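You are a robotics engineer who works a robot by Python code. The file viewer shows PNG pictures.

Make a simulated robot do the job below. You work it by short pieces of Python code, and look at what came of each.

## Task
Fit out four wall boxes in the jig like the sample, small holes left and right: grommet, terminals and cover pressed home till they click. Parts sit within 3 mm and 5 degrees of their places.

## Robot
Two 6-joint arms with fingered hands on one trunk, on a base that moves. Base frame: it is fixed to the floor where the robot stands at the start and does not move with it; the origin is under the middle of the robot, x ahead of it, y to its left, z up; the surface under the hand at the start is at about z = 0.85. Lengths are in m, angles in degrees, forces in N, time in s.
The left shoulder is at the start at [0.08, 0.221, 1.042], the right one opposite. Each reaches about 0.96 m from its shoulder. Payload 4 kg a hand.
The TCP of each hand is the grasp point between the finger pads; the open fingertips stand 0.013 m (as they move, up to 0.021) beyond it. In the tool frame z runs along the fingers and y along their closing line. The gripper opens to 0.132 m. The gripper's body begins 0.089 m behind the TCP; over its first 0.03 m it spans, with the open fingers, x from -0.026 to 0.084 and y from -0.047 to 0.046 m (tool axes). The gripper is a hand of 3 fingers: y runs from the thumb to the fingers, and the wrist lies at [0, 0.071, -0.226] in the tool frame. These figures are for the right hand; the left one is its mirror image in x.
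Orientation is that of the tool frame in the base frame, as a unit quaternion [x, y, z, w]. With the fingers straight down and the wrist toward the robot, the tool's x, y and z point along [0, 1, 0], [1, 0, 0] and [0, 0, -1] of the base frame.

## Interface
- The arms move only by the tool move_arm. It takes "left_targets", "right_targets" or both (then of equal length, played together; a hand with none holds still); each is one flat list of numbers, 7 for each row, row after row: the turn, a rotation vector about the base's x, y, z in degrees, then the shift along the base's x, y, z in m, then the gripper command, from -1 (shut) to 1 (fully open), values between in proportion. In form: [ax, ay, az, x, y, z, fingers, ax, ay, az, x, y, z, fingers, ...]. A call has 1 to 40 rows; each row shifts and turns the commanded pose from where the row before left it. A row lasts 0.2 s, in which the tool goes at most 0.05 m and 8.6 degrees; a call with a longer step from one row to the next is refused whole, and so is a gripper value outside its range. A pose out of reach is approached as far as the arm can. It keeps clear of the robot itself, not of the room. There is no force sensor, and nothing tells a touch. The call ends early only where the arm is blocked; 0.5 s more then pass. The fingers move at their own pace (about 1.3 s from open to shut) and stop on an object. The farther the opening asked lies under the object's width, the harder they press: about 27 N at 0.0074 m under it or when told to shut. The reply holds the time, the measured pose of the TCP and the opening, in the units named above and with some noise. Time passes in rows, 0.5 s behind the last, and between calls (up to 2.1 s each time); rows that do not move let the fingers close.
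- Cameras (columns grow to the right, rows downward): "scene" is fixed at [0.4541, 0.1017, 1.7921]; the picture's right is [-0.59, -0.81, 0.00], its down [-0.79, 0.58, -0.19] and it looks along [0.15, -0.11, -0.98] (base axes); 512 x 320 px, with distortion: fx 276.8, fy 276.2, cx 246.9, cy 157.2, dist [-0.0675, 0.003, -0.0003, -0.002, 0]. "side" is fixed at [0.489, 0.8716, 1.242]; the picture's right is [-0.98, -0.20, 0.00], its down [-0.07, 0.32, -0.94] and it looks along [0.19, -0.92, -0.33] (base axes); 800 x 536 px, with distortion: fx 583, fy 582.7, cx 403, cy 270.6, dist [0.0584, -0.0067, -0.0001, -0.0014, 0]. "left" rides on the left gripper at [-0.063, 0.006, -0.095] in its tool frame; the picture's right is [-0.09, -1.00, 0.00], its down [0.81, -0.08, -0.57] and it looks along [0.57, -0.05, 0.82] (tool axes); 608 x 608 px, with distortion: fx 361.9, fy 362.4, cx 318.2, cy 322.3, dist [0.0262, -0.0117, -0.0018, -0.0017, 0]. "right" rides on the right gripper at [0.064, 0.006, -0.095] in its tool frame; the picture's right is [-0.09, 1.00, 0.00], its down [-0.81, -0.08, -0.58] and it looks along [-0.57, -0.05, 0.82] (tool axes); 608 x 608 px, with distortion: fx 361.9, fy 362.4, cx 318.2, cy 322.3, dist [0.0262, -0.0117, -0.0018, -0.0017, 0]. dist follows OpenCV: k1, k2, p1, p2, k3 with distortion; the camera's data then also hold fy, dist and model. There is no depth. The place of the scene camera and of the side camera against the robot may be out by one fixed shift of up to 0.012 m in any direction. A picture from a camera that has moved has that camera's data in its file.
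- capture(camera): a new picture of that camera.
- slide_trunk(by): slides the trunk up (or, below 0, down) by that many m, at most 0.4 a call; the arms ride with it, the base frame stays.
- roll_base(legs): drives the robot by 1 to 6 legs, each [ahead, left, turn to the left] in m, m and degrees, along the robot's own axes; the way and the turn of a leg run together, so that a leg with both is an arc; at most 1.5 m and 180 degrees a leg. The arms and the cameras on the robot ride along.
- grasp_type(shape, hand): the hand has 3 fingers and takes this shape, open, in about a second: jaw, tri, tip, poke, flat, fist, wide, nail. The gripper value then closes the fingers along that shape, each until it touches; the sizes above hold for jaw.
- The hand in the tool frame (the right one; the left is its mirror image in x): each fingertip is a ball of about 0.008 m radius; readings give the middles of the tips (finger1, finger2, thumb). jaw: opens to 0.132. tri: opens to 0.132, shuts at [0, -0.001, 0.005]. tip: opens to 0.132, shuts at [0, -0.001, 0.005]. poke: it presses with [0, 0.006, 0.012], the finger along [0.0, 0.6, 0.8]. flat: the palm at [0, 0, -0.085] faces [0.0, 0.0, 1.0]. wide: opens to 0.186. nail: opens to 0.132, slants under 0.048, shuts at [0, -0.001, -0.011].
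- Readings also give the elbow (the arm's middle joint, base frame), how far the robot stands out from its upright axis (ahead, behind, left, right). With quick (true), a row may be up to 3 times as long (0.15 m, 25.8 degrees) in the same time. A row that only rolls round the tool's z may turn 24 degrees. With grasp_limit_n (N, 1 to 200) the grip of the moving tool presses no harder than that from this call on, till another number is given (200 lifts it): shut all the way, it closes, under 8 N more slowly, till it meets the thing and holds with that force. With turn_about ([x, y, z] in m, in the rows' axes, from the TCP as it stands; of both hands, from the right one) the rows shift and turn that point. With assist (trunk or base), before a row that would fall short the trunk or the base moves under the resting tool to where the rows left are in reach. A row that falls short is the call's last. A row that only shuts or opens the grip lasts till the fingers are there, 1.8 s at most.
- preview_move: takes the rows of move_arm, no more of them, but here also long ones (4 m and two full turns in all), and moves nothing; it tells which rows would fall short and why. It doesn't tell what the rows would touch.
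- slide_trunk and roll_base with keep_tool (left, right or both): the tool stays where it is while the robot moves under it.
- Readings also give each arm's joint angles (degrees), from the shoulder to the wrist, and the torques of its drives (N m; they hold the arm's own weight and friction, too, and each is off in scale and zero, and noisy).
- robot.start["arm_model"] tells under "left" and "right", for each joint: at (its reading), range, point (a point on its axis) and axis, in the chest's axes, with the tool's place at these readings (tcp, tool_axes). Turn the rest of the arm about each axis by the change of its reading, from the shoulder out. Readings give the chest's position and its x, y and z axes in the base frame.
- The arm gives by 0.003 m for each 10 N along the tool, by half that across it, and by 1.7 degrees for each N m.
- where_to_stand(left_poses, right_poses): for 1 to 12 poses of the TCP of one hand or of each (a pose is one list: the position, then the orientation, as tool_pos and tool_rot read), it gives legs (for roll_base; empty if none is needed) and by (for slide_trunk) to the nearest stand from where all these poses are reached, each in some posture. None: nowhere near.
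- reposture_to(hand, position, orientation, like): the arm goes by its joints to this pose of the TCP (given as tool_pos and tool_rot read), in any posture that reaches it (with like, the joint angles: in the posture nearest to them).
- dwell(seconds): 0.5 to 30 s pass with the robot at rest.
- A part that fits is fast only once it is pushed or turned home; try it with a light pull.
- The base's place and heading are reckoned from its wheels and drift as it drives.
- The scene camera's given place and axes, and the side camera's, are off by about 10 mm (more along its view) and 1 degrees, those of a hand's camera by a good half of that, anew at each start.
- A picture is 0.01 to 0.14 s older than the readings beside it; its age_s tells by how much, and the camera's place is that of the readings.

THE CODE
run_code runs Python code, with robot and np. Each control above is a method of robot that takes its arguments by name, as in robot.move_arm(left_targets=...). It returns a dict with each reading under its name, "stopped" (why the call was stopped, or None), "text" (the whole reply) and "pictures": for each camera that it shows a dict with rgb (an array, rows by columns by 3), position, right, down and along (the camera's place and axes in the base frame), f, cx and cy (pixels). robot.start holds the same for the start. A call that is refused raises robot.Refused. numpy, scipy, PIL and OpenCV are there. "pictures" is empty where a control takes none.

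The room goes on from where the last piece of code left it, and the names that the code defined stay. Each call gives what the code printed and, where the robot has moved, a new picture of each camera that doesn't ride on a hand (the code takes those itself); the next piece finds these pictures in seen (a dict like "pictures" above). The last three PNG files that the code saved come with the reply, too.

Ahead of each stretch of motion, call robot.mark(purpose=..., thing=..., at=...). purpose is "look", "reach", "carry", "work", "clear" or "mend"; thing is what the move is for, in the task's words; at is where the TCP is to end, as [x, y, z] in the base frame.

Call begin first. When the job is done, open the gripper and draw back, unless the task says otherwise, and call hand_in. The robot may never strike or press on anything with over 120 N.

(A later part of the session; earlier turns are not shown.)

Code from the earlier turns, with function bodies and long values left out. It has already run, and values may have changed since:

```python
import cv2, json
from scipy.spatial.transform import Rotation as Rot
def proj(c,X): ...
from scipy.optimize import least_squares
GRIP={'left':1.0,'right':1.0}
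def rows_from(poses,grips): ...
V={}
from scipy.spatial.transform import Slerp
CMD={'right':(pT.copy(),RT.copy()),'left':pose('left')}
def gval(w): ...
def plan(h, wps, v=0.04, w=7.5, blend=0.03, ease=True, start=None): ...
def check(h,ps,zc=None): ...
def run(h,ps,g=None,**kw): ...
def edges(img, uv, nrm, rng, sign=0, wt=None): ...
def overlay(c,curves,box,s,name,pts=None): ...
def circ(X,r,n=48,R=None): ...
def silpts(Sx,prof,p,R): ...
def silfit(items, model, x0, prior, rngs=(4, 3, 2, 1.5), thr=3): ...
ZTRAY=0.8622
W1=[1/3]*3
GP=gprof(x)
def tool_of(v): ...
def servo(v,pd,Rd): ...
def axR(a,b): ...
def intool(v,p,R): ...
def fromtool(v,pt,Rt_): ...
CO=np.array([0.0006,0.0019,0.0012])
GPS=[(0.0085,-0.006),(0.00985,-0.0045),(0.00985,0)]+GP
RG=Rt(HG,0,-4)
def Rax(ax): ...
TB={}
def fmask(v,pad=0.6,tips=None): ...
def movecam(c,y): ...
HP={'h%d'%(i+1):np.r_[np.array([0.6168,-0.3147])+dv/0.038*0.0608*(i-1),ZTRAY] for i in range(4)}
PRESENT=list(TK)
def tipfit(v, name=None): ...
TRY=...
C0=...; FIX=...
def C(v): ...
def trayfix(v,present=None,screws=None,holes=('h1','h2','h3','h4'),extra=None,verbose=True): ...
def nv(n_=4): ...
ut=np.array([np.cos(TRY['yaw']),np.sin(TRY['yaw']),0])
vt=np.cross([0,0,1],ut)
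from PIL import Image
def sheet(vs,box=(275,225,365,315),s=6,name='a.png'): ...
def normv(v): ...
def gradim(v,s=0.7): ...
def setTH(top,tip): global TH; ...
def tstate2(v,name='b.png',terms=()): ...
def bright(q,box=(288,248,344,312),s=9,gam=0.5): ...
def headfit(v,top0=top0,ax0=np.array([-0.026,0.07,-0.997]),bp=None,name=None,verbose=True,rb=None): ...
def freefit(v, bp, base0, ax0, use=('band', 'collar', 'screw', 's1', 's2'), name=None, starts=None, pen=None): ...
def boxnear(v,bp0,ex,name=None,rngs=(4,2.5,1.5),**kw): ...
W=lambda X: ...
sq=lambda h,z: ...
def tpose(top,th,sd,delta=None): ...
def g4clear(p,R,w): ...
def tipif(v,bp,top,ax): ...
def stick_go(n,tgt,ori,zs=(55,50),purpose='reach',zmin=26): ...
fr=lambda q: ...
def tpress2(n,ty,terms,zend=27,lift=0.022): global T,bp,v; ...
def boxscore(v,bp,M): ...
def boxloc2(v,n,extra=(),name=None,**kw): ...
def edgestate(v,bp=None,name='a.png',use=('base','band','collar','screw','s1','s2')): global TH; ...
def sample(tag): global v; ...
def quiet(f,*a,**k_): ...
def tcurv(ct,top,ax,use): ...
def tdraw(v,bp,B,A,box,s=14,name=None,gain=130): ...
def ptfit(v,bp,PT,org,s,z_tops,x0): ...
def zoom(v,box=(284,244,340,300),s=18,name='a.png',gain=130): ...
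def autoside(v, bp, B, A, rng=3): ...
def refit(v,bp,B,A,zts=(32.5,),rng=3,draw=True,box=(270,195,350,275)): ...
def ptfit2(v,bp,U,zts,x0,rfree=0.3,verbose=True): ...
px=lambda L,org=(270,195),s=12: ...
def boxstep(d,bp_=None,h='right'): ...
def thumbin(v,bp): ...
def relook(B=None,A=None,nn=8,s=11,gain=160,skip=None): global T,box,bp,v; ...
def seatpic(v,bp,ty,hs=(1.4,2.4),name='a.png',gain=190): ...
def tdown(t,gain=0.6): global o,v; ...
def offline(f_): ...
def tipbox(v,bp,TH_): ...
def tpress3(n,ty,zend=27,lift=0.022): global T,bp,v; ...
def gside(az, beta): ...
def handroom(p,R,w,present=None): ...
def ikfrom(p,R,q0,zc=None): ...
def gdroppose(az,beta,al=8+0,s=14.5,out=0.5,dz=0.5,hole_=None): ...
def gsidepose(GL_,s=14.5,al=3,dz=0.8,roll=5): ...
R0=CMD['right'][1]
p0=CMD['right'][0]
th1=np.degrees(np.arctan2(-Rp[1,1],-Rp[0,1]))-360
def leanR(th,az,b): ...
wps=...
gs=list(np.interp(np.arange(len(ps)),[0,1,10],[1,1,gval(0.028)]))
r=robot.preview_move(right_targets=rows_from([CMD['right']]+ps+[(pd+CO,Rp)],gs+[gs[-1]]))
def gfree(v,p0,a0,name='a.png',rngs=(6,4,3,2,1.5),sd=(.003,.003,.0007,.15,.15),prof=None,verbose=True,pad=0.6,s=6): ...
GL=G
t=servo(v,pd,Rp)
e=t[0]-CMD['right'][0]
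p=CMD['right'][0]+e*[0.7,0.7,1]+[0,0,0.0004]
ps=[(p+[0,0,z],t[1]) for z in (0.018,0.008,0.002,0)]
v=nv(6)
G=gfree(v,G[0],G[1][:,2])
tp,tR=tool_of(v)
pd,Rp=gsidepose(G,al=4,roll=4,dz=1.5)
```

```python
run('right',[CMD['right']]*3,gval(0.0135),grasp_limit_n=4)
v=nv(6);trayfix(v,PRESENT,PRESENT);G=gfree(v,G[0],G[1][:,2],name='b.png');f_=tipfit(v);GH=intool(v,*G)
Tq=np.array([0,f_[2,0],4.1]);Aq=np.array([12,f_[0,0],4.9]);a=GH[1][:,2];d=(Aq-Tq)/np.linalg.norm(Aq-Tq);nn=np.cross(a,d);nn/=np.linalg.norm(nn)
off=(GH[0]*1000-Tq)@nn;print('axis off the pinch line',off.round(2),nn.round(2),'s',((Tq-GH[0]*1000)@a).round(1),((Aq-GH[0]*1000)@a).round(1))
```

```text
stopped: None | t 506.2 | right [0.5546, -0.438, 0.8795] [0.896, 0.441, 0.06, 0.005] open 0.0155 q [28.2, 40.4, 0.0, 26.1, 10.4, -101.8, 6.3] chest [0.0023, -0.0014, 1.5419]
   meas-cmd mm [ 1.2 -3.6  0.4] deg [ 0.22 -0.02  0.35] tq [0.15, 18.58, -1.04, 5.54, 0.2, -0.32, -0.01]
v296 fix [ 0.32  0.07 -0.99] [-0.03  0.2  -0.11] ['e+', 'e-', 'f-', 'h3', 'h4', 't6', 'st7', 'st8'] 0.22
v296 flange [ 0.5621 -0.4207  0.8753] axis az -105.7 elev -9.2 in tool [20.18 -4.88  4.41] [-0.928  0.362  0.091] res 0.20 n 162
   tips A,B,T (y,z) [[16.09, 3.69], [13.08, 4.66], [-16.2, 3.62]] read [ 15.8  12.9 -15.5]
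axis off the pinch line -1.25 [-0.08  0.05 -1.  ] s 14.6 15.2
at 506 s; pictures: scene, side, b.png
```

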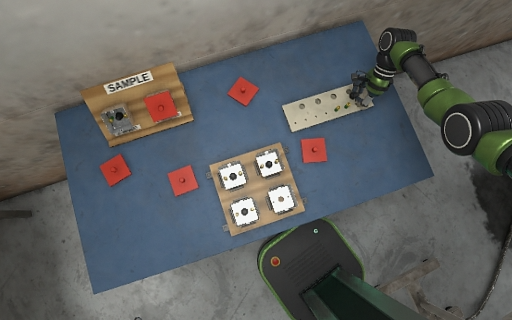

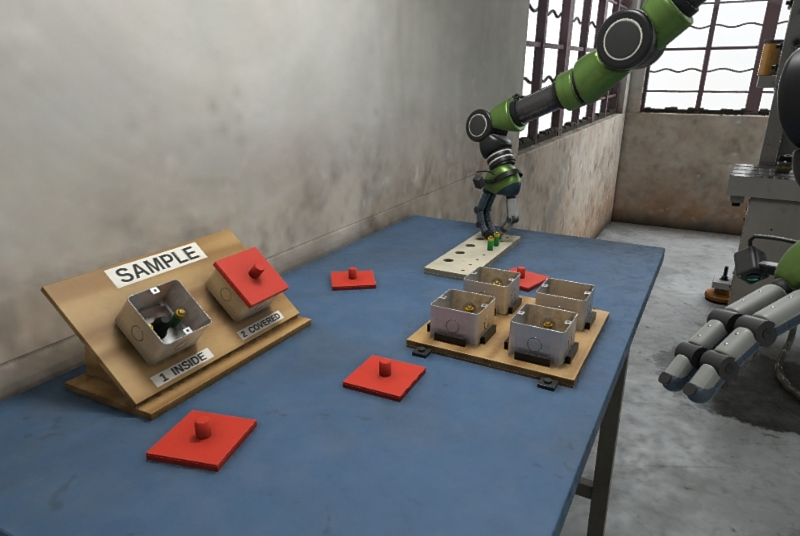

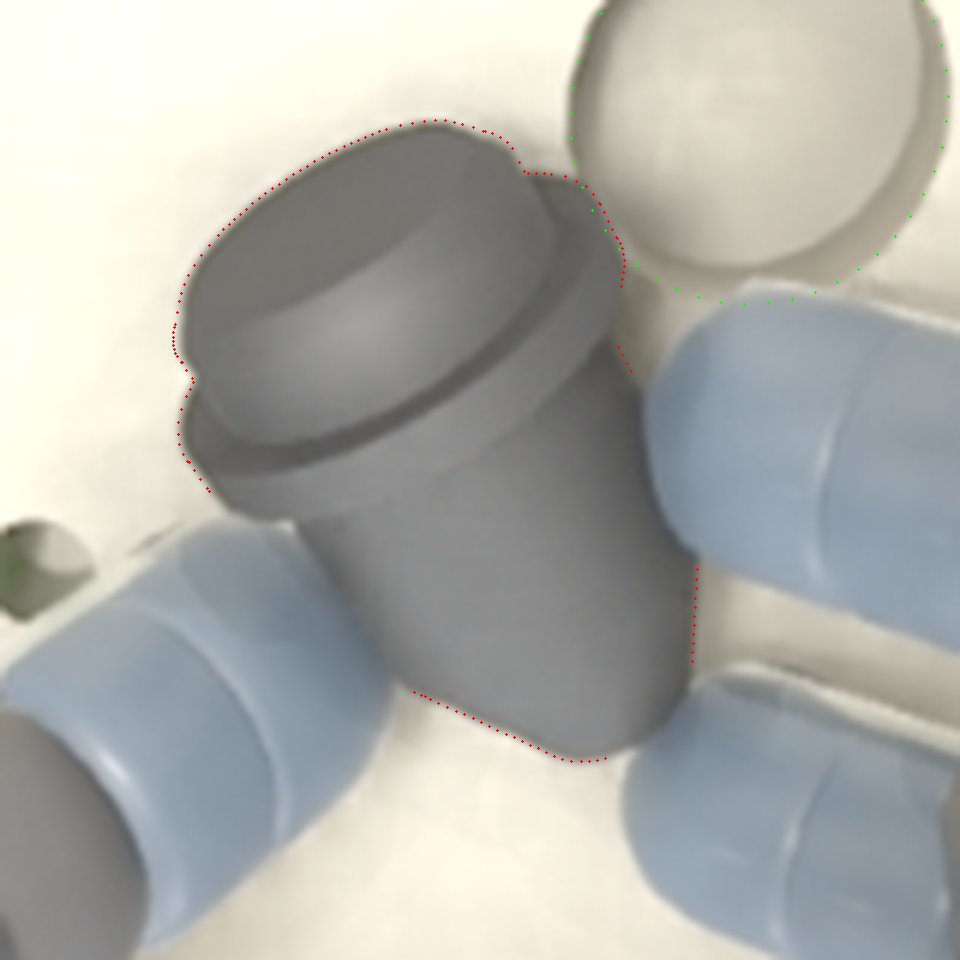

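```python
def gdropat(R,GH,out=0.4,dz=0.5):
    a=R@GH[1][:,2];z=np.array([0,0,1.]);u=-np.r_[a[:2],0]/np.linalg.norm(a[:2]);gam=np.arccos(a[2]);rad=u*np.cos(gam)+z*np.sin(gam)
    fl=HP['h4']-u*(12.43+out)/1000+z*dz/1000+rad*0.01243;return fl-R@GH[0],R
Rd=gside(158,60);print('gamma',np.degrees(np.arccos((Rd@GH[1][:,2])[2])))
pe,_=gdropat(Rd,GH);print(pe,handroom(pe,Rd,0.016),handroom(pe,Rd,0.035))
p0,R0=CMD['right'];sl=Slerp([0,1],Rot.from_matrix([R0,Rd]));off=CO
wps=[(p0+[0,0,0.012],R0),(p0+[0.004,0.001,0.028],sl(0.12).as_matrix()),(pe+off+[-0.004,0,0.024],sl(0.8).as_matrix()),(pe+off+[0,0,0.009],Rd)]
ps=[(p0+[0,0,0.003],R0)]+plan('right',wps,v=0.012,w=6,blend=0.005,start=(p0+[0,0,0.003],R0));e=check('right',ps+[(pe+off,Rd)]);print(len(ps))
print([handroom(p-CO,R,0.016).tolist() for p,R in ps])
r=robot.preview_move(right_targets=rows_from([CMD['right']]+ps,[GRIP['right']]*len(ps)));print(r['text'])
assert e<1e-3 and 'fall short' not in r['text']
robot.mark(purpose='mend',thing='grommet',at=list(map(float,pe)))
run('right',ps)
v=nv(8);Image.fromarray(np.clip(V[v]['rgb']*1.4,0,255).astype(np.uint8)).save('b.png')
```

```text
gamma 35.1926221370257
[ 0.5898 -0.4352  0.8899] [11.5 13.5 18.7] [ 8.6 13.5 21. ]
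ik err 0.0000 min [  12.    3.   28.  -59. -110.  -17.] max [ 28.  40.  75.  11. -51.   7.]
20
[[4.4, 17.6, 23.1], [11.2, 24.4, 23.9], [19.1, 32.3, 26.3], [25.7, 38.9, 28.6], [27.4, 40.6, 30.1], [27.4, 40.6, 31.3], [27.4, 40.6, 32.2], [27.6, 40.8, 33.4], [27.9, 41.1, 34.8], [28.3, 41.5, 36.5], [28.8, 42.0, 38.5], [29.4, 42.6, 40.6], [30.2, 43.4, 43.0], [31.1, 44.3, 45.5], [32.1, 45.3, 48.2], [32.5, 45.7, 43.7], [29.2, 42.4, 38.3], [25.5, 38.3, 36.3], [21.9, 27.0, 31.1], [20.5, 22.5, 27.3]]
every row is in reach
right fingertips at the last pose, as now bent (base frame): [[0.601, -0.419, 0.894], [0.606, -0.433, 0.913], [0.588, -0.451, 0.894]]
stopped: None | t 510.9 | right [0.5931, -0.4352, 0.9002] [0.303, 0.812, -0.001, 0.499] open 0.0151 q [13.7, 2.7, 0.0, 71.0, -57.7, -51.8, -13.2] chest [0.0018, -0.0007, 1.541]
   meas-cmd mm [ 2.7 -1.9  0.1] deg [-0.26  0.25  0.11] tq [0.37, 8.95, -1.41, 6.68, -0.48, 0.18, 0.18]
at 511 s; pictures: scene, side, b.png
```

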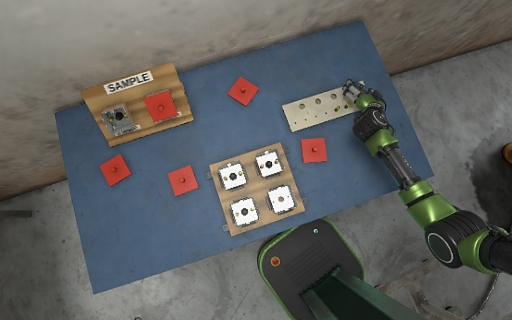

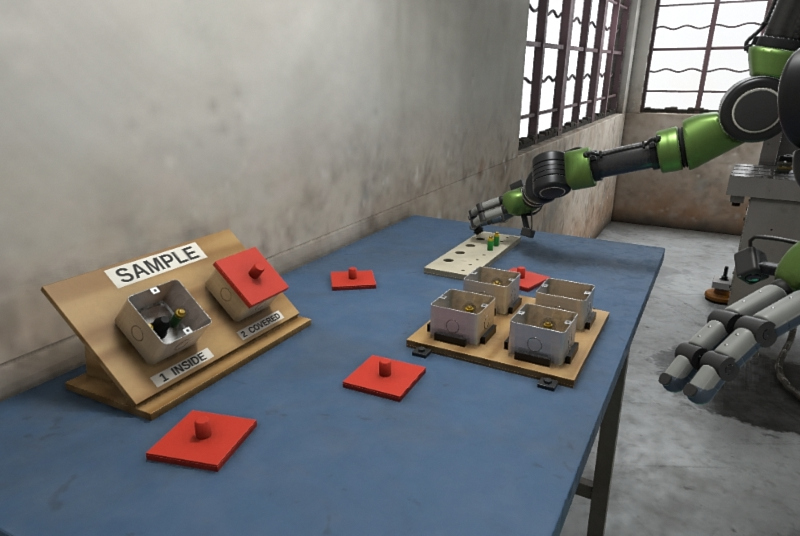

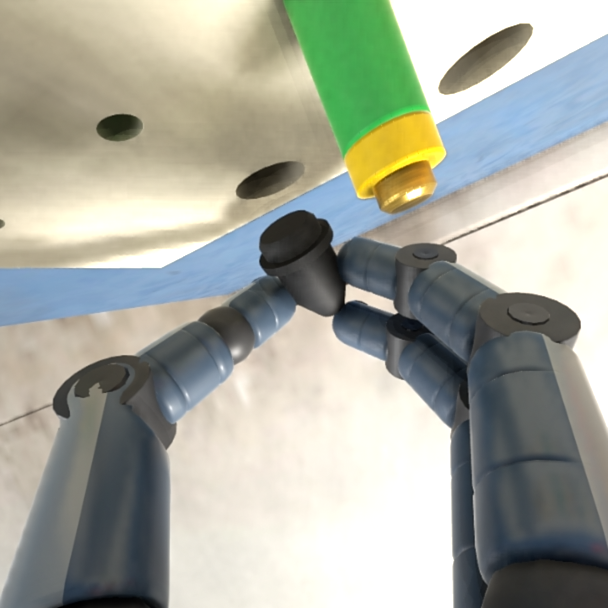

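```python
def lowfix2(v,name='b.png',rngs=(14,6,3,2,1.5),G_=None):
    c0=C0(v);cc=np.r_[TRY['c'],ZTRAY];L=lambda a,b,n_=25:a+np.linspace(0.05,0.95,n_)[:,None]*(b-a)
    cr=lambda a,b,z=0:cc+ut*a+vt*b+[0,0,z]
    cur=[(circ(TB[q],0.00355,30),1) for q in ('t7',)]+[(circ(HP[q],TRY['rh'],36),1) for q in ('h4','h3')]+[(L(cr(-.155,-.05),cr(.0,-.05),40),0),(L(cr(-.155,.0),cr(-.155,-.05)),0)]
    y=np.zeros(6);M=fmask(v,1.2)
    for X in [TB['t6']+np.c_[.0068*np.cos(np.arange(48)),.0068*np.sin(np.arange(48)),np.arange(48)%2*0.031]]+([G_[0]+np.concatenate([np.c_[(r_+.001)*np.cos(np.arange(24)),(r_+.001)*np.sin(np.arange(24)),np.zeros(24)+z_*1.1] for r_,z_ in GPS])@G_[1].T] if G_ else []):
        cv2.fillConvexPoly(M,cv2.convexHull(np.clip(proj(c0,X),-2000,2000).astype(np.int32)),1)
    for rng in rngs:
        c=movecam(c0,y);ms=[]
        for X,cl in cur:
            uv=proj(c,X);tn=(np.roll(uv,-1,0)-np.roll(uv,1,0)) if cl else np.gradient(uv,axis=0);nn=np.c_[tn[:,1],-tn[:,0]];nn/=np.linalg.norm(nn,axis=1,keepdims=True)
            if cl: nn*=np.sign(np.sum(nn*(uv-uv.mean(0)),1))[:,None]
            ok=(uv>16).all(1)&(uv<591).all(1);iu=np.clip(uv,0,607).round().astype(int);ok&=M[iu[:,1],iu[:,0]]==0
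            E,s=edges(c['rgb'],np.clip(uv,16,591),nn,rng,1 if cl else 0);ms.append((X,E,nn,ok&(s>3)))
        f=lambda yy:np.r_[np.concatenate([np.sum((proj(movecam(c0,yy),X)-E)*nn,1)[ok] for X,E,nn,ok in ms]),0.4*yy/np.r_[[0.002]*3,[0.004]*3]]
        rr=least_squares(f,y,loss='cauchy',f_scale=0.4 if rng<4 else 1.5,x_scale=1e-3);y=rr.x
    FIX[v]=y;c=C(v);print(v,'fix',(y[:3]*1000).round(2),np.degrees(y[3:]).round(2),'res %.2f'%np.median(np.abs(rr.fun)),[int(m[3].sum()) for m in ms])
    if name: overlay(c,[(proj(c,X),'red') for X,_ in cur],np.array([0,0,608,330]),2,name)
def gedge(G_):
    a=G_[1][:,2];z=np.array([0,0,1.]);u=-np.r_[a[:2],0]/np.linalg.norm(a[:2]);gam=np.arccos(a[2]);e=G_[0]-(u*np.cos(gam)+z*np.sin(gam))*0.01243-HP['h4']
    print('   lean %.1f'%np.degrees(gam),'flange edge: out %.2f side %.2f up %.2f'%(-e@u*1000-12.43,e@np.cross(z,u)*1000,e[2]*1000))
G=fromtool(v,*GH);lowfix2(v,G_=G);G=fromtool(v,*GH)
G=gfree(v,G[0],G[1][:,2],sd=(.0007,.0007,.0007,.1,.1));gedge(G)
```

```text
v297 fix [ 1.85  0.12 -0.33] [-0.27 -0.05 -0.24] res 0.15 [30, 36, 35, 31, 25]
v297 flange [ 0.5865 -0.4332  0.88  ] axis az -18.8 elev 54.8 in tool [20.1  -5.1   4.78] [-0.927  0.364  0.091] res 0.17 n 172
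   lean 35.2 flange edge: out 3.03 side 1.95 up 10.64
at 511 s; pictures: b.png, a.png
```

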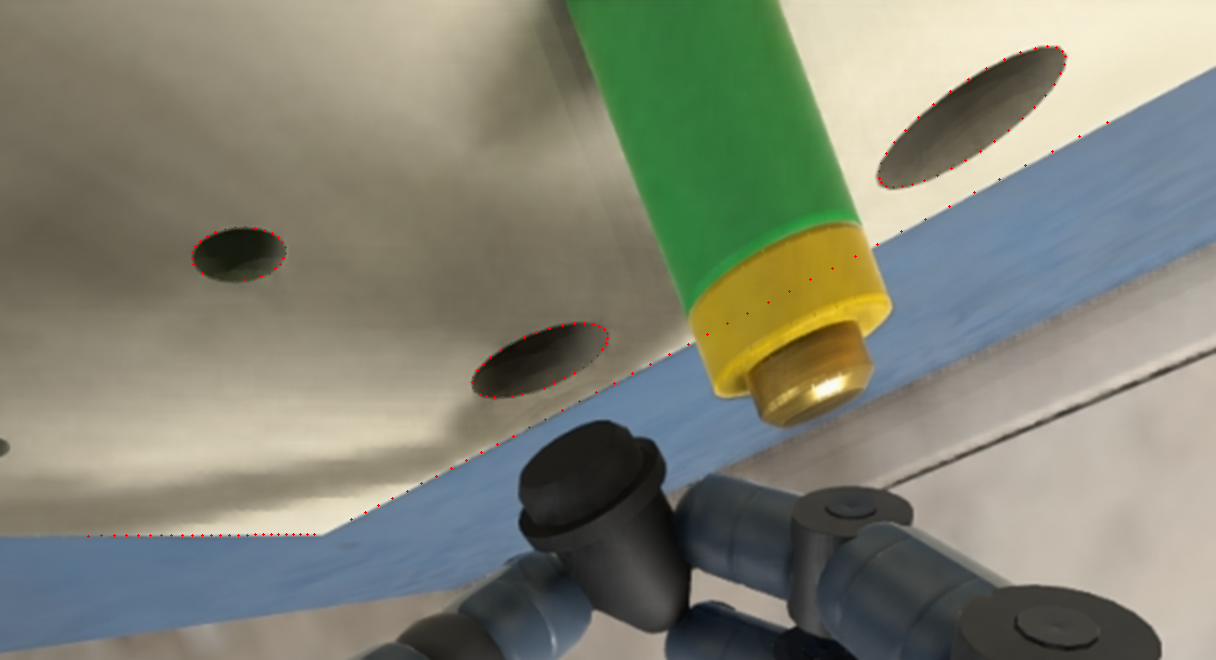

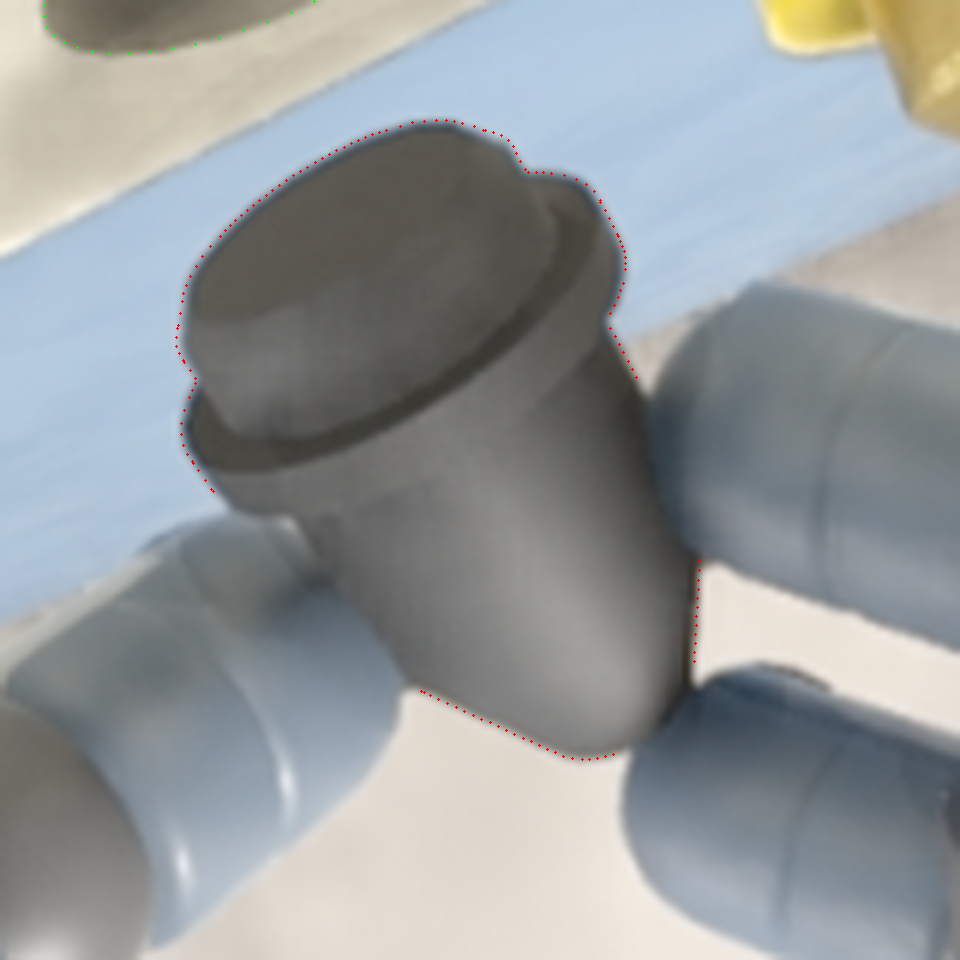

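```python
GH=intool(v,*G);tp,tR=tool_of(v);pe,_=gdropat(tR,GH,out=0.5,dz=0.6);d=pe-tp;print(d,handroom(pe,tR,0.016))
p0,R0=CMD['right'];run('right',[(p0+d*[a,a,b],R0) for a,b in ((0.6,0.3),(0.85,0.7),(0.85,0.95),(0.85,1))])
v=nv(8);G=fromtool(v,*GH);lowfix2(v,G_=G,rngs=(12,6,3,2,1.5));G=fromtool(v,*GH);gedge(G)
G=gfree(v,G[0],G[1][:,2],sd=(.0005,.0005,.0005,.1,.1),rngs=(3,2,1.5));gedge(G)
```

```text
[-0.0018  0.0027 -0.01  ] [12.  13.7 18.8]
stopped: None | t 512.5 | right [0.5911, -0.4333, 0.8912] [0.303, 0.811, -0.001, 0.5] open 0.0154 q [13.4, 3.1, 0.0, 68.7, -59.1, -51.1, -10.8] chest [0.0019, -0.0008, 1.5411]
   meas-cmd mm [ 2.2 -2.2  1.1] deg [-0.3   0.1   0.07] tq [0.26, 9.66, -1.57, 7.05, -0.43, 0.19, 0.07]
v298 fix [ 2.07 -0.51  0.34] [-0.11 -0.11 -0.25] res 0.11 [30, 21, 36, 22, 25]
   lean 35.1 flange edge: out 1.35 side 0.44 up 1.09
v298 flange [ 0.5851 -0.4315  0.8705] axis az -18.3 elev 54.5 in tool [20.06 -5.43  4.54] [-0.924  0.369  0.097] res 0.18 n 151
   lean 35.5 flange edge: out 1.03 side 0.79 up 1.07
at 513 s; pictures: scene, side, b.png, a.png
```

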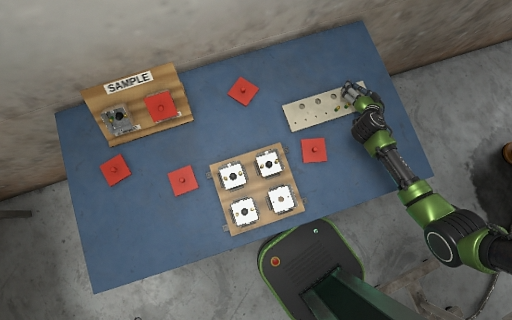

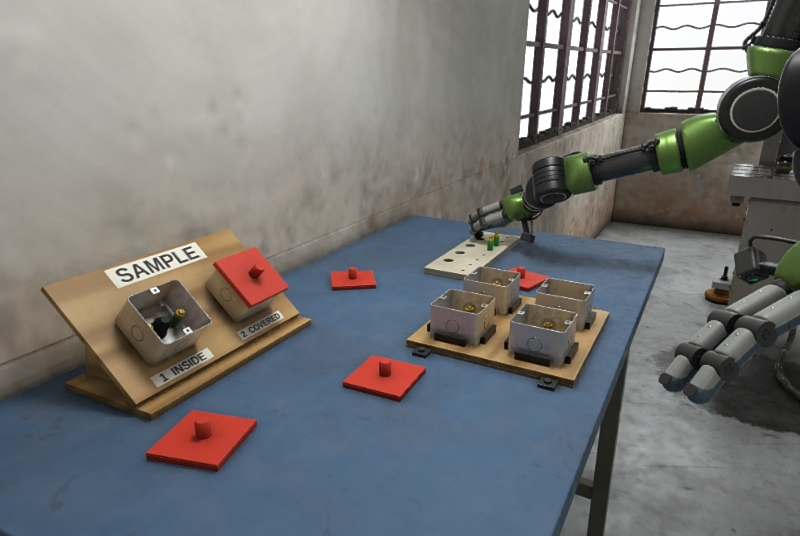

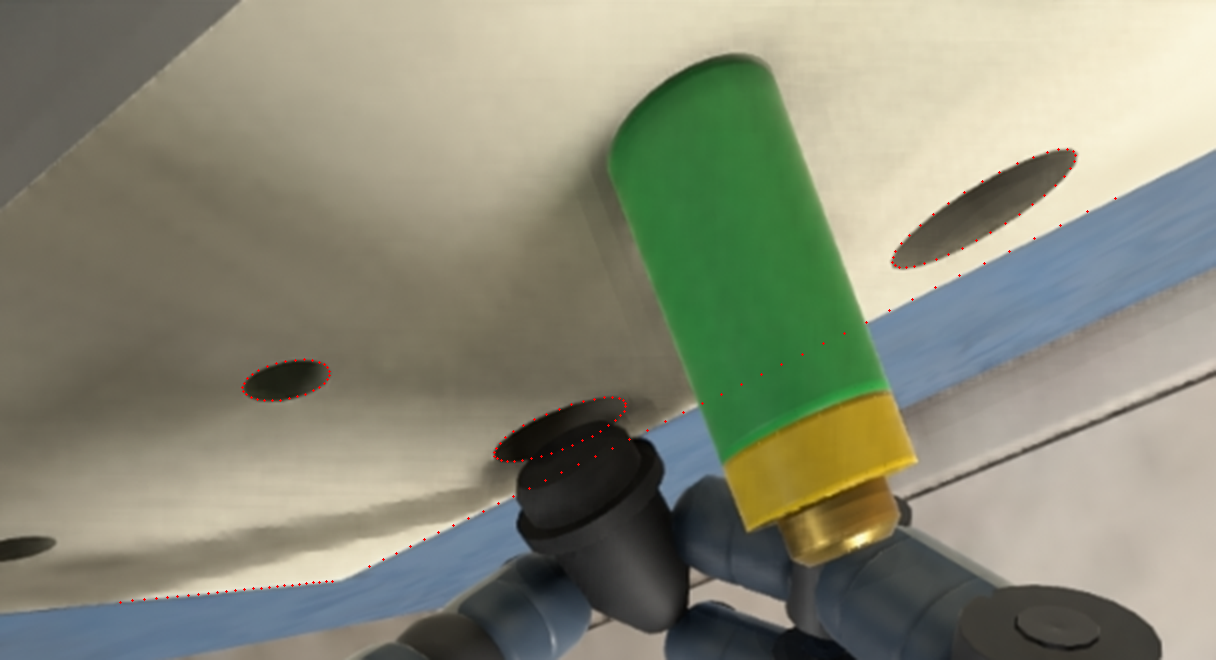

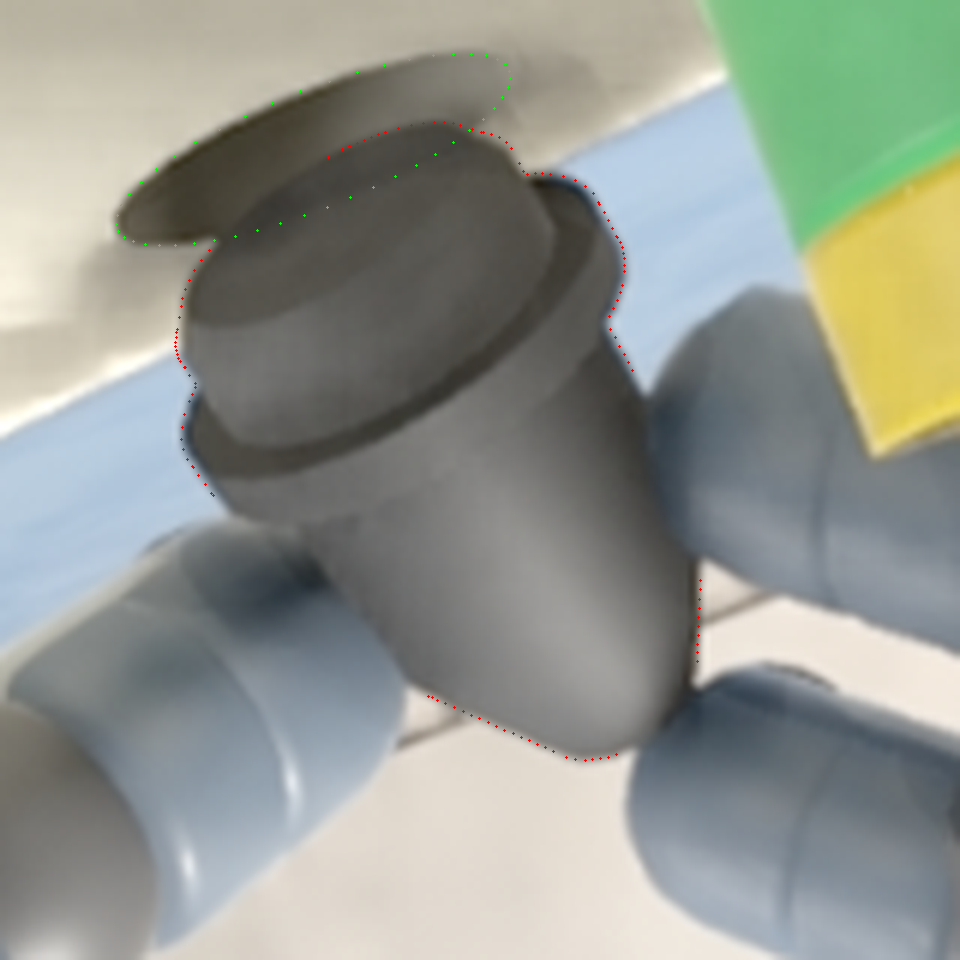

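```python
GH=intool(v,*G);tp,tR=tool_of(v);pe,_=gdropat(tR,GH,out=0.1,dz=0.1);d=pe-tp;print(d)
t=(CMD['right'][0]+d,CMD['right'][1])
run('right',[t,t,t,t,t],[GRIP['right']]*3+[gval(0.03)]*2)
v=nv(8);lowfix2(v,G_=(HP['h4'],np.eye(3)),rngs=(8,4,2,1.5))
G=gfree(v,HP['h4'],np.array([0,0,1.]),sd=(.001,.001,.0005,.1,.1),rngs=(4,3,2,1.5),prof=GP);print((G[0]-HP['h4'])*1000)
```

```text
[-0.0006  0.001  -0.001 ]
stopped: None | t 514.4 | right [0.591, -0.4336, 0.8892] [0.303, 0.811, -0.001, 0.5] open 0.0301 q [13.3, 3.2, 0.0, 68.4, -59.2, -51.0, -10.5] chest [0.0018, -0.0007, 1.5411]
   meas-cmd mm [ 2.7 -3.6  0.1] deg [-0.3   0.1   0.07] tq [0.21, 9.52, -0.95, 6.31, -0.44, 0.28, 0.14]
v299 fix [ 0.86  2.02 -0.66] [-0.17  0.03 -0.36] res 0.11 [30, 0, 36, 21, 25]
v299 flange [ 0.5832 -0.4289  0.8624] axis az 142.4 elev 88.9 in tool [27.13 -6.53  5.99] [-0.803  0.301 -0.515] res 0.07 n 214
[1.06   0.7678 0.2417]
at 514 s; pictures: scene, side, b.png, a.png
```

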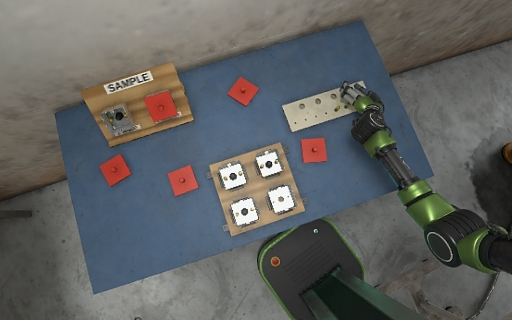

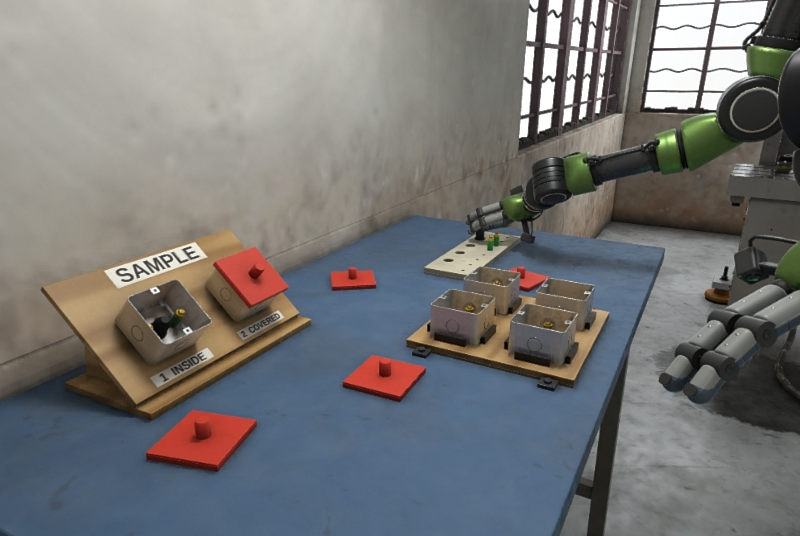

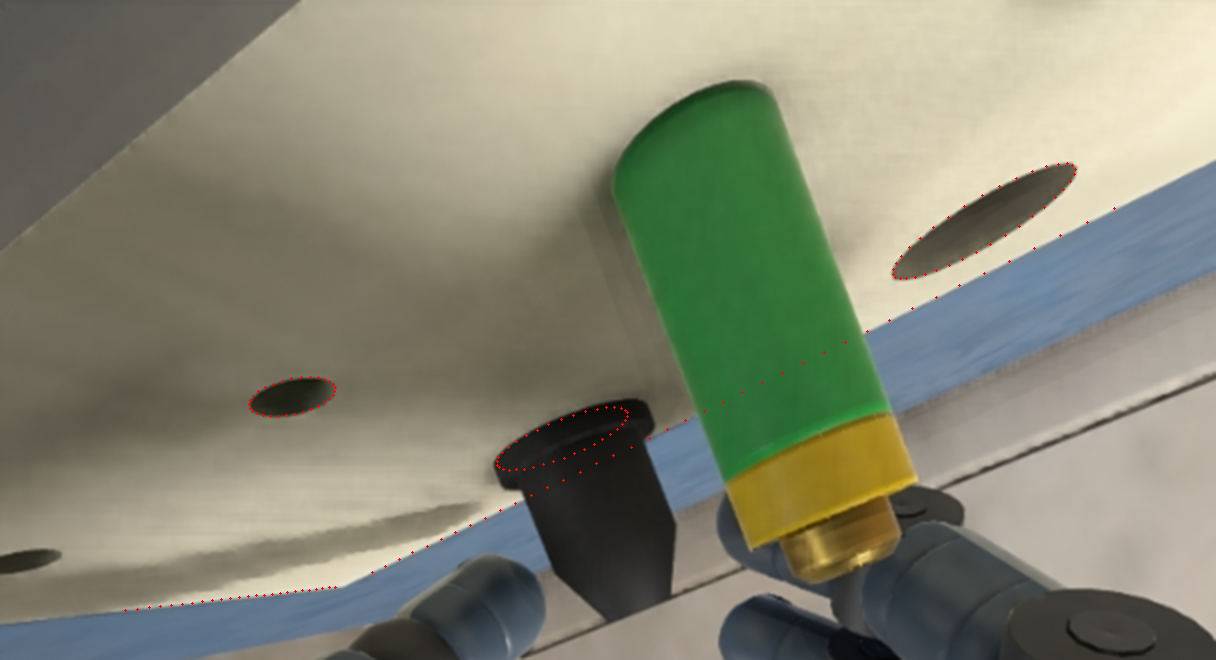

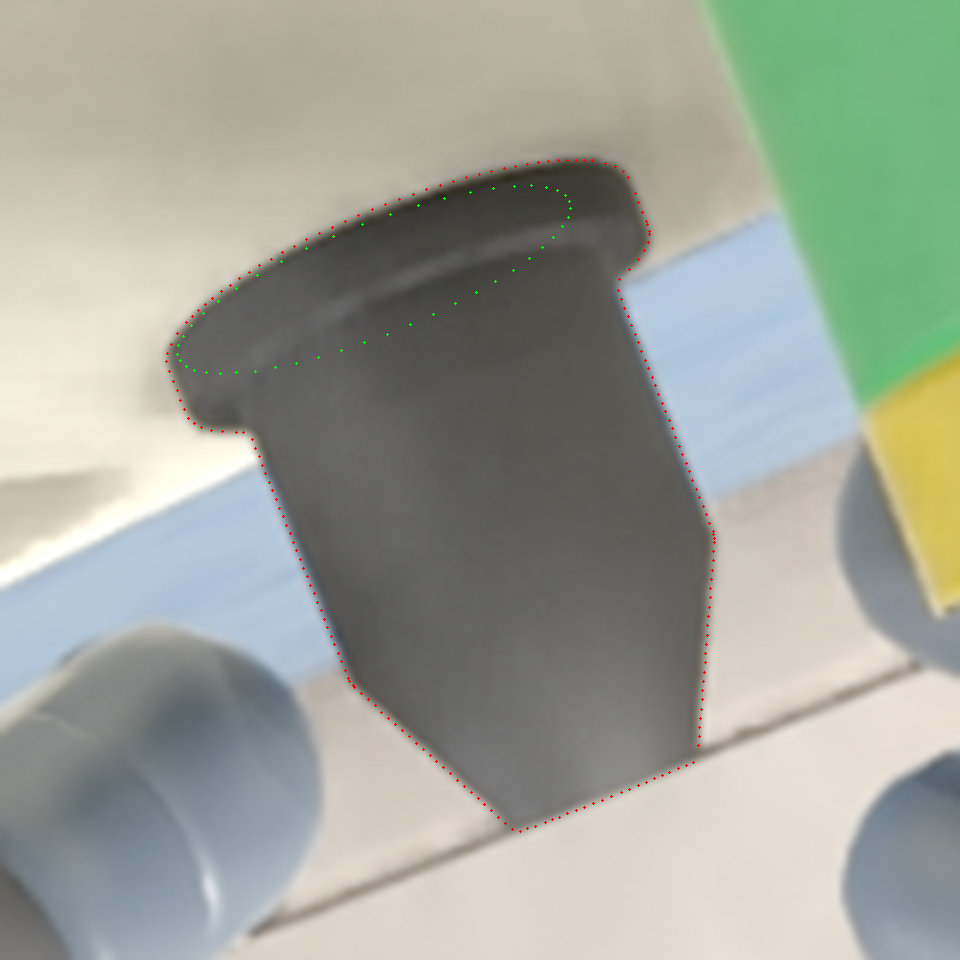

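```python
import linecache,re
keys=sorted([k_ for k_ in linecache.cache if re.match(r'code\d+',k_)],key=lambda s:int(s[4:]))
print(len(keys),keys[:3],keys[-3:])
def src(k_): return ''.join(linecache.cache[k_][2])
hits=[k_ for k_ in keys if re.search(r'gdown\(|togrom\(|gcarry\(|gnext\(|gpress\(',src(k_))];print(hits)
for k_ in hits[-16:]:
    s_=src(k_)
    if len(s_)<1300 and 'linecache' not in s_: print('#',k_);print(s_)
print(RG.round(3))
```

```text
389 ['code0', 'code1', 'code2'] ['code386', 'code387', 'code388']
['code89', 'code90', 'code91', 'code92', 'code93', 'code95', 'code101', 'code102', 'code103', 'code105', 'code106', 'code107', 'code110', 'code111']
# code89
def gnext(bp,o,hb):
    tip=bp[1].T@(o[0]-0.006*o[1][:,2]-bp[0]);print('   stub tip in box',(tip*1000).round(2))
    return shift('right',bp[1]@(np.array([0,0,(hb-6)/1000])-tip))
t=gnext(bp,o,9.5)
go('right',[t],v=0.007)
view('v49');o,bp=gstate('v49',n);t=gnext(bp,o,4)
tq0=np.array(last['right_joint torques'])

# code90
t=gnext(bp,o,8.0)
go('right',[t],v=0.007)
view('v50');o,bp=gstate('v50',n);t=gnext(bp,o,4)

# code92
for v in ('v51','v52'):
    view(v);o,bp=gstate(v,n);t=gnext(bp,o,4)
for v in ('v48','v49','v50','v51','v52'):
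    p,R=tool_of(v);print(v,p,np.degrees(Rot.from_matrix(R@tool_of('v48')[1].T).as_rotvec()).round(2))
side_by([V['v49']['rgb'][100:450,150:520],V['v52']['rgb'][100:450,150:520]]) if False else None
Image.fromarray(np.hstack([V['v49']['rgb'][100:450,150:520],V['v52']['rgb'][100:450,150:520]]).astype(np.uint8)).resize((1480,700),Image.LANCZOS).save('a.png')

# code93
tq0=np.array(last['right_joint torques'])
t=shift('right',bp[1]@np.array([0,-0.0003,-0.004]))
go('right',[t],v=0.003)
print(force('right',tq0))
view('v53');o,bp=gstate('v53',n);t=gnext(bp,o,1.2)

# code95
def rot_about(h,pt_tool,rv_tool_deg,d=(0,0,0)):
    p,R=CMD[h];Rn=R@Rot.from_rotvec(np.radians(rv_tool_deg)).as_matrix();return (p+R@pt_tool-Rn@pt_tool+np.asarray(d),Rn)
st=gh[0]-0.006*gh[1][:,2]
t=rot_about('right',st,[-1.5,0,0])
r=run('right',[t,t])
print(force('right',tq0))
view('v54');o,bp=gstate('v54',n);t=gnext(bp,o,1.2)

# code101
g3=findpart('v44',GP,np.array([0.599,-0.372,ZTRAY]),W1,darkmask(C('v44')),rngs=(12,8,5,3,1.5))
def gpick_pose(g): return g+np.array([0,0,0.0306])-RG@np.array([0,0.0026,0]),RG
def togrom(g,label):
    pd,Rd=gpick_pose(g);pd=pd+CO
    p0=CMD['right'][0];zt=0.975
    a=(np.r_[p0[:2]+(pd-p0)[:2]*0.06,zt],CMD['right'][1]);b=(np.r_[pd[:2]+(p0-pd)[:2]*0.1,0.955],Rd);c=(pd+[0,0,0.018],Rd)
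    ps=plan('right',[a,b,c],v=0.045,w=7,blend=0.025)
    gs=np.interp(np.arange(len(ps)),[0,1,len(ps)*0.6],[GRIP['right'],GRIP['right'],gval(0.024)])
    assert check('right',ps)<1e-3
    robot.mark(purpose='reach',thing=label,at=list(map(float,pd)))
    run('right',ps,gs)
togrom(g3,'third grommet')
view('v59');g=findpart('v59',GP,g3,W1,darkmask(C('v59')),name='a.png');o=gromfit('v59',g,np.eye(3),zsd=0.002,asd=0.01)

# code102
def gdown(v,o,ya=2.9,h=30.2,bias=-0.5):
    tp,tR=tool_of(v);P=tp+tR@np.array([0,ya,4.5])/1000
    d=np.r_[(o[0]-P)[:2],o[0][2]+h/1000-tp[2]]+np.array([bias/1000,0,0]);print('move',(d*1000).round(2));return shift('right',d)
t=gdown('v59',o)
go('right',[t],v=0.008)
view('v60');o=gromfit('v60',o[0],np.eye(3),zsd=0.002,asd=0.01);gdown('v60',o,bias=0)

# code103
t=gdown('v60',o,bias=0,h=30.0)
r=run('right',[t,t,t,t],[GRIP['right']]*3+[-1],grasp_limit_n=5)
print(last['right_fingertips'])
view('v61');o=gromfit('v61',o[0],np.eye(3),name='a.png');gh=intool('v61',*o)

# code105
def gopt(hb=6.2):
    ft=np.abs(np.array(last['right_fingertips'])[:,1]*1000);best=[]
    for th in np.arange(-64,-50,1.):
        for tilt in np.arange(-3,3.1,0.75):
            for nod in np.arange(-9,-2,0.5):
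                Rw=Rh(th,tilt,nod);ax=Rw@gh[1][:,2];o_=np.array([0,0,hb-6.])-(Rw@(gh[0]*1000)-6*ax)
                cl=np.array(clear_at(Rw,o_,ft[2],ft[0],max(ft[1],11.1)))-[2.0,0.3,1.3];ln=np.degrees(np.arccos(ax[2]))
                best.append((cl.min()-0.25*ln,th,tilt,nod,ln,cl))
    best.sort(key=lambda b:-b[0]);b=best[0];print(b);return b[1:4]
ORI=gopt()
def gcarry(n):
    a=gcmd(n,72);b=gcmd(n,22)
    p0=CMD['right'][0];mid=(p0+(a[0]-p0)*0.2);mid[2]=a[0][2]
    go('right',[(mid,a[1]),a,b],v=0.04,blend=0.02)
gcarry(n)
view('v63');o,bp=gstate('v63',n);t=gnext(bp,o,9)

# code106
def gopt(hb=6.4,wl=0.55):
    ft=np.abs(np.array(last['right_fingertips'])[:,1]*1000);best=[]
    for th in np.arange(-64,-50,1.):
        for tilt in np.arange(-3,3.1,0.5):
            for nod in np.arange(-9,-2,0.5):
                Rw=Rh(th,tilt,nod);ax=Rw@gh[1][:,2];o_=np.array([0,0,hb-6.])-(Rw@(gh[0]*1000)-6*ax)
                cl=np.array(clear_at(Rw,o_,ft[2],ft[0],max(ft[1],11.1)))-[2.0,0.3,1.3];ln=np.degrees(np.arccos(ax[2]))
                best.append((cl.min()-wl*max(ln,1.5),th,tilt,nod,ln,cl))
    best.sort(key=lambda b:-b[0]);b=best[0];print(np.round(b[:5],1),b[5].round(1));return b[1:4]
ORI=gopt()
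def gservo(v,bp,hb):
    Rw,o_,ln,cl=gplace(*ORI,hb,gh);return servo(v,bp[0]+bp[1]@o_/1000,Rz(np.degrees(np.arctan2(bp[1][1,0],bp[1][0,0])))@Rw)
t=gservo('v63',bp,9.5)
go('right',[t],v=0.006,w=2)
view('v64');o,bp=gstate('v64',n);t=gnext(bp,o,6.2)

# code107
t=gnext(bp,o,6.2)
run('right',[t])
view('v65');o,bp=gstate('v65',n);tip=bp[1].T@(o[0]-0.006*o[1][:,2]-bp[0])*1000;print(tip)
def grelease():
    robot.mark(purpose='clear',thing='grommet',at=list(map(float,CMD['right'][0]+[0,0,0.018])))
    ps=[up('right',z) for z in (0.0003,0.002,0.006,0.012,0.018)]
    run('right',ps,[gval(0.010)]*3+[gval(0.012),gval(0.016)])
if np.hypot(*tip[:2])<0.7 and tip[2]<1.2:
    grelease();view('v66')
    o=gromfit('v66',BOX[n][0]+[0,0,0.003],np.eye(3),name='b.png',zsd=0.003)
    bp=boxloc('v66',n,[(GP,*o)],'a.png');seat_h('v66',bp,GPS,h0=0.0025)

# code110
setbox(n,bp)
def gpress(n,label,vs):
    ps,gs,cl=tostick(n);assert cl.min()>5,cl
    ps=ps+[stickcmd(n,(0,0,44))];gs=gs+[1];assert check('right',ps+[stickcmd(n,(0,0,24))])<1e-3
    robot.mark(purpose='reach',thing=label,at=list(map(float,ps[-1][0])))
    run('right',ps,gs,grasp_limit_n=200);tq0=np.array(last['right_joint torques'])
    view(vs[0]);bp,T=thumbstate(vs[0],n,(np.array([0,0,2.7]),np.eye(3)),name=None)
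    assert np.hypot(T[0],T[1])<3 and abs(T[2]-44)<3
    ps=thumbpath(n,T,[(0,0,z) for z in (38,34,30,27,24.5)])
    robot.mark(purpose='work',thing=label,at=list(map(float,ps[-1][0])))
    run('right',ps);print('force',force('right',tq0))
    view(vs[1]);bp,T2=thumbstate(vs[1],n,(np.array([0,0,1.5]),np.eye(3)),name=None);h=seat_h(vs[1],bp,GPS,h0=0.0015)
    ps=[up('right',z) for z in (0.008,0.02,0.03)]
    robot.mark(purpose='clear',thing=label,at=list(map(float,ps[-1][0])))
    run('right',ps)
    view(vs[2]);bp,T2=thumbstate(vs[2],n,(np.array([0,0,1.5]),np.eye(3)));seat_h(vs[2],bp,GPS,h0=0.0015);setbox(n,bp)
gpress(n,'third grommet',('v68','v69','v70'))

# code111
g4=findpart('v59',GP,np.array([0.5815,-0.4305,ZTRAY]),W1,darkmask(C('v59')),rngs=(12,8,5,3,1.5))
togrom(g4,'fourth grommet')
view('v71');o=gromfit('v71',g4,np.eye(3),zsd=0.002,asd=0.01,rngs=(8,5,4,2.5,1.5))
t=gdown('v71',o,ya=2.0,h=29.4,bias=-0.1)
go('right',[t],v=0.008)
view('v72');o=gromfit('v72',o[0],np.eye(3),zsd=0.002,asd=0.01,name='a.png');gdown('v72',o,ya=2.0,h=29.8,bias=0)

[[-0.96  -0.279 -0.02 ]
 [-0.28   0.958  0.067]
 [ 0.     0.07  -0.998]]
at 514 s; pictures: none, as the robot has not moved
```

```python
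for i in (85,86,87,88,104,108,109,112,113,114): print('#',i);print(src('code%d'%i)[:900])
for vv in ('v46','v47','v48','v60','v61','v62','v63','v65','v72','v73','v74'):
    if vv in V:
        try:
            print(vv,np.array(V[vv]['read']['right_fingertips'])[:,1]*1000,V[vv]['read']['right_shape'],tool_of(vv)[0].round(4))
        except Exception as e: print(vv,e)
W_=Image.new('RGB',(1440,480))
for i,vv in enumerate(('v61','v62','v73')): W_.paste(zoom(vv,(235,200,395,360),3,None,gain=160),(480*i,0))
W_.save('a.png')
```

```text
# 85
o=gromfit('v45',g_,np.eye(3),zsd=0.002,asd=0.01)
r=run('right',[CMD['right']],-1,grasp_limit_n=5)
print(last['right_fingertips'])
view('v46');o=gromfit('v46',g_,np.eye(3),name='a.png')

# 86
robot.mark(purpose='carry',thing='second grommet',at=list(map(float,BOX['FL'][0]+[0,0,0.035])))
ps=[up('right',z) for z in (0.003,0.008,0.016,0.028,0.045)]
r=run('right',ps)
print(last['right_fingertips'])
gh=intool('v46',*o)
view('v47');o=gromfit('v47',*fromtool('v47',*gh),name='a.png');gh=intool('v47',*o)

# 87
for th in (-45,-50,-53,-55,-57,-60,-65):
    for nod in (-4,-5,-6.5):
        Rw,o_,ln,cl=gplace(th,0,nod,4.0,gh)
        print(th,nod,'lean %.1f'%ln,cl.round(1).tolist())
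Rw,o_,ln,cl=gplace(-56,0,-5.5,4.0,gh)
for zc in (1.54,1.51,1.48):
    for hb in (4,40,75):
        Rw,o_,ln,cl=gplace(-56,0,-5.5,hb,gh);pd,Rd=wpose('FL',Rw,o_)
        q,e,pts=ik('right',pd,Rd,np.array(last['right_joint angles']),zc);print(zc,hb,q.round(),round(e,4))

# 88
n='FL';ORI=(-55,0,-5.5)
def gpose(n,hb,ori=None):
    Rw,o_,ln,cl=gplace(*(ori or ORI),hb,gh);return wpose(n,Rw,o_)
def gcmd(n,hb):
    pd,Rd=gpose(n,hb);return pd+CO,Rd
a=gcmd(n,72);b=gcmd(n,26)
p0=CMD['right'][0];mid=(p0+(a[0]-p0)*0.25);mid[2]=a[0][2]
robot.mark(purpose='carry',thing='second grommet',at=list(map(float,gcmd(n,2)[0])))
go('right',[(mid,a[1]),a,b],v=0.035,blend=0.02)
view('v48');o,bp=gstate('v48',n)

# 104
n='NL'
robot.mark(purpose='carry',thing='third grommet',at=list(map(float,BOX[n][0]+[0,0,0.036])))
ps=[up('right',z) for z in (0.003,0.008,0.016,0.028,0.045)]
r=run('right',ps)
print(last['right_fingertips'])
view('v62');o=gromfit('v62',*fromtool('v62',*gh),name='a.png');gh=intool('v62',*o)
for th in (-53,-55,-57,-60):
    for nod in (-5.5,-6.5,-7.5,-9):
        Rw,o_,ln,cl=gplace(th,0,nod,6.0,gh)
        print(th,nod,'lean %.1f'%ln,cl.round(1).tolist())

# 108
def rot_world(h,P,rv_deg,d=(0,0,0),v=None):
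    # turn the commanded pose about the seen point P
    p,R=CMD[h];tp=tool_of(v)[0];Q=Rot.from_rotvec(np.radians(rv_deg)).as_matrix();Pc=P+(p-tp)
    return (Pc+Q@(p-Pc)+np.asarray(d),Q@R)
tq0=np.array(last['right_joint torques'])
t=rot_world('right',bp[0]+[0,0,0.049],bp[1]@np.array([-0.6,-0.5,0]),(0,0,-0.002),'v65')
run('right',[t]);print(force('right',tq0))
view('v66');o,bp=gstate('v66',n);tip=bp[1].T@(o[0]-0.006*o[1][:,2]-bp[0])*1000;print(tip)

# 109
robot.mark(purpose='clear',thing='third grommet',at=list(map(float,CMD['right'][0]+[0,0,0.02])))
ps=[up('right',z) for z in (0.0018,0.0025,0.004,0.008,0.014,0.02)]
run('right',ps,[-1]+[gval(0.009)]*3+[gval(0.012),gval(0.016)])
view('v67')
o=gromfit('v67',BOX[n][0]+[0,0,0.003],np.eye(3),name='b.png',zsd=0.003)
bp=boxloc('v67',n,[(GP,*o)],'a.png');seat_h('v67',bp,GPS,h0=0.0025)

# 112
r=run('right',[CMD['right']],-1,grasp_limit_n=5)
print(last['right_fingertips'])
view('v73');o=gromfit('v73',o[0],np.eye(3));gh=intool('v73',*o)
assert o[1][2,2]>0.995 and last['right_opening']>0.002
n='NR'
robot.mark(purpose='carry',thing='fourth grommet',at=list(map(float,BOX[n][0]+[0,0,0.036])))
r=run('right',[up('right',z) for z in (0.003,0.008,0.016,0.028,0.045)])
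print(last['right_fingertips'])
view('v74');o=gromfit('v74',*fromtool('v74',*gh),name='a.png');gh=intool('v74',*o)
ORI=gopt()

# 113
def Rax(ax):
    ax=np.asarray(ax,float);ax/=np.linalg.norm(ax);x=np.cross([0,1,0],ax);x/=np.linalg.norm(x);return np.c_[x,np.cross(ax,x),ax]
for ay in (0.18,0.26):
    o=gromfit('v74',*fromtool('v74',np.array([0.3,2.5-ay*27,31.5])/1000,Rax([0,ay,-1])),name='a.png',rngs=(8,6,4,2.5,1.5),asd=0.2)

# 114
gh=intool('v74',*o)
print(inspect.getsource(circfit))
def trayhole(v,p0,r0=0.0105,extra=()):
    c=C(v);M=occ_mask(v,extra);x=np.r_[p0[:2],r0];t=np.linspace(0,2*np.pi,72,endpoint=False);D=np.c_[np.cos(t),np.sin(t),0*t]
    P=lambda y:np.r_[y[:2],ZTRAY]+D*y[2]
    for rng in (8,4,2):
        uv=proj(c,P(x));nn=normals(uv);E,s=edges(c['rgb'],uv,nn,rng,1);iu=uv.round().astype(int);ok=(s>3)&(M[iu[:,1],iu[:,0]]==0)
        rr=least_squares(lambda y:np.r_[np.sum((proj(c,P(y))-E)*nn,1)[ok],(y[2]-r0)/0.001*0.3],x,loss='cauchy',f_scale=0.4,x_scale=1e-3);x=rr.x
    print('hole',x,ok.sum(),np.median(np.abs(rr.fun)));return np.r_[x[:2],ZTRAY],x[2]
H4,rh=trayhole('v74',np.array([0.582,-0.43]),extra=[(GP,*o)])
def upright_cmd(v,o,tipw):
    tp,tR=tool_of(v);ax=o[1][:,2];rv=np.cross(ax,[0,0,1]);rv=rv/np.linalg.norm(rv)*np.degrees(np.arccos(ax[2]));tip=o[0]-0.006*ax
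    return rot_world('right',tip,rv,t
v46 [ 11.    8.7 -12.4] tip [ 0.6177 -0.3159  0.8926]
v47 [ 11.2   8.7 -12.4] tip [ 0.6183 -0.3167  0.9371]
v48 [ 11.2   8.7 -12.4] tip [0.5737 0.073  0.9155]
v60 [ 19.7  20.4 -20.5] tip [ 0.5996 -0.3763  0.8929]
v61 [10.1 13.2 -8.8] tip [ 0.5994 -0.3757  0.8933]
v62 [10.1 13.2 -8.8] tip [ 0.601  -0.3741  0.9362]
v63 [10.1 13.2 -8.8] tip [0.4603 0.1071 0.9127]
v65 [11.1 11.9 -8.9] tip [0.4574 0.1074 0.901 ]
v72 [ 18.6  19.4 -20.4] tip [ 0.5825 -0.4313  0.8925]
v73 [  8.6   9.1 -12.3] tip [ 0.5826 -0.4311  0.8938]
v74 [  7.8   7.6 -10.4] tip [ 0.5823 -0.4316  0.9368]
at 514 s; pictures: a.png
```

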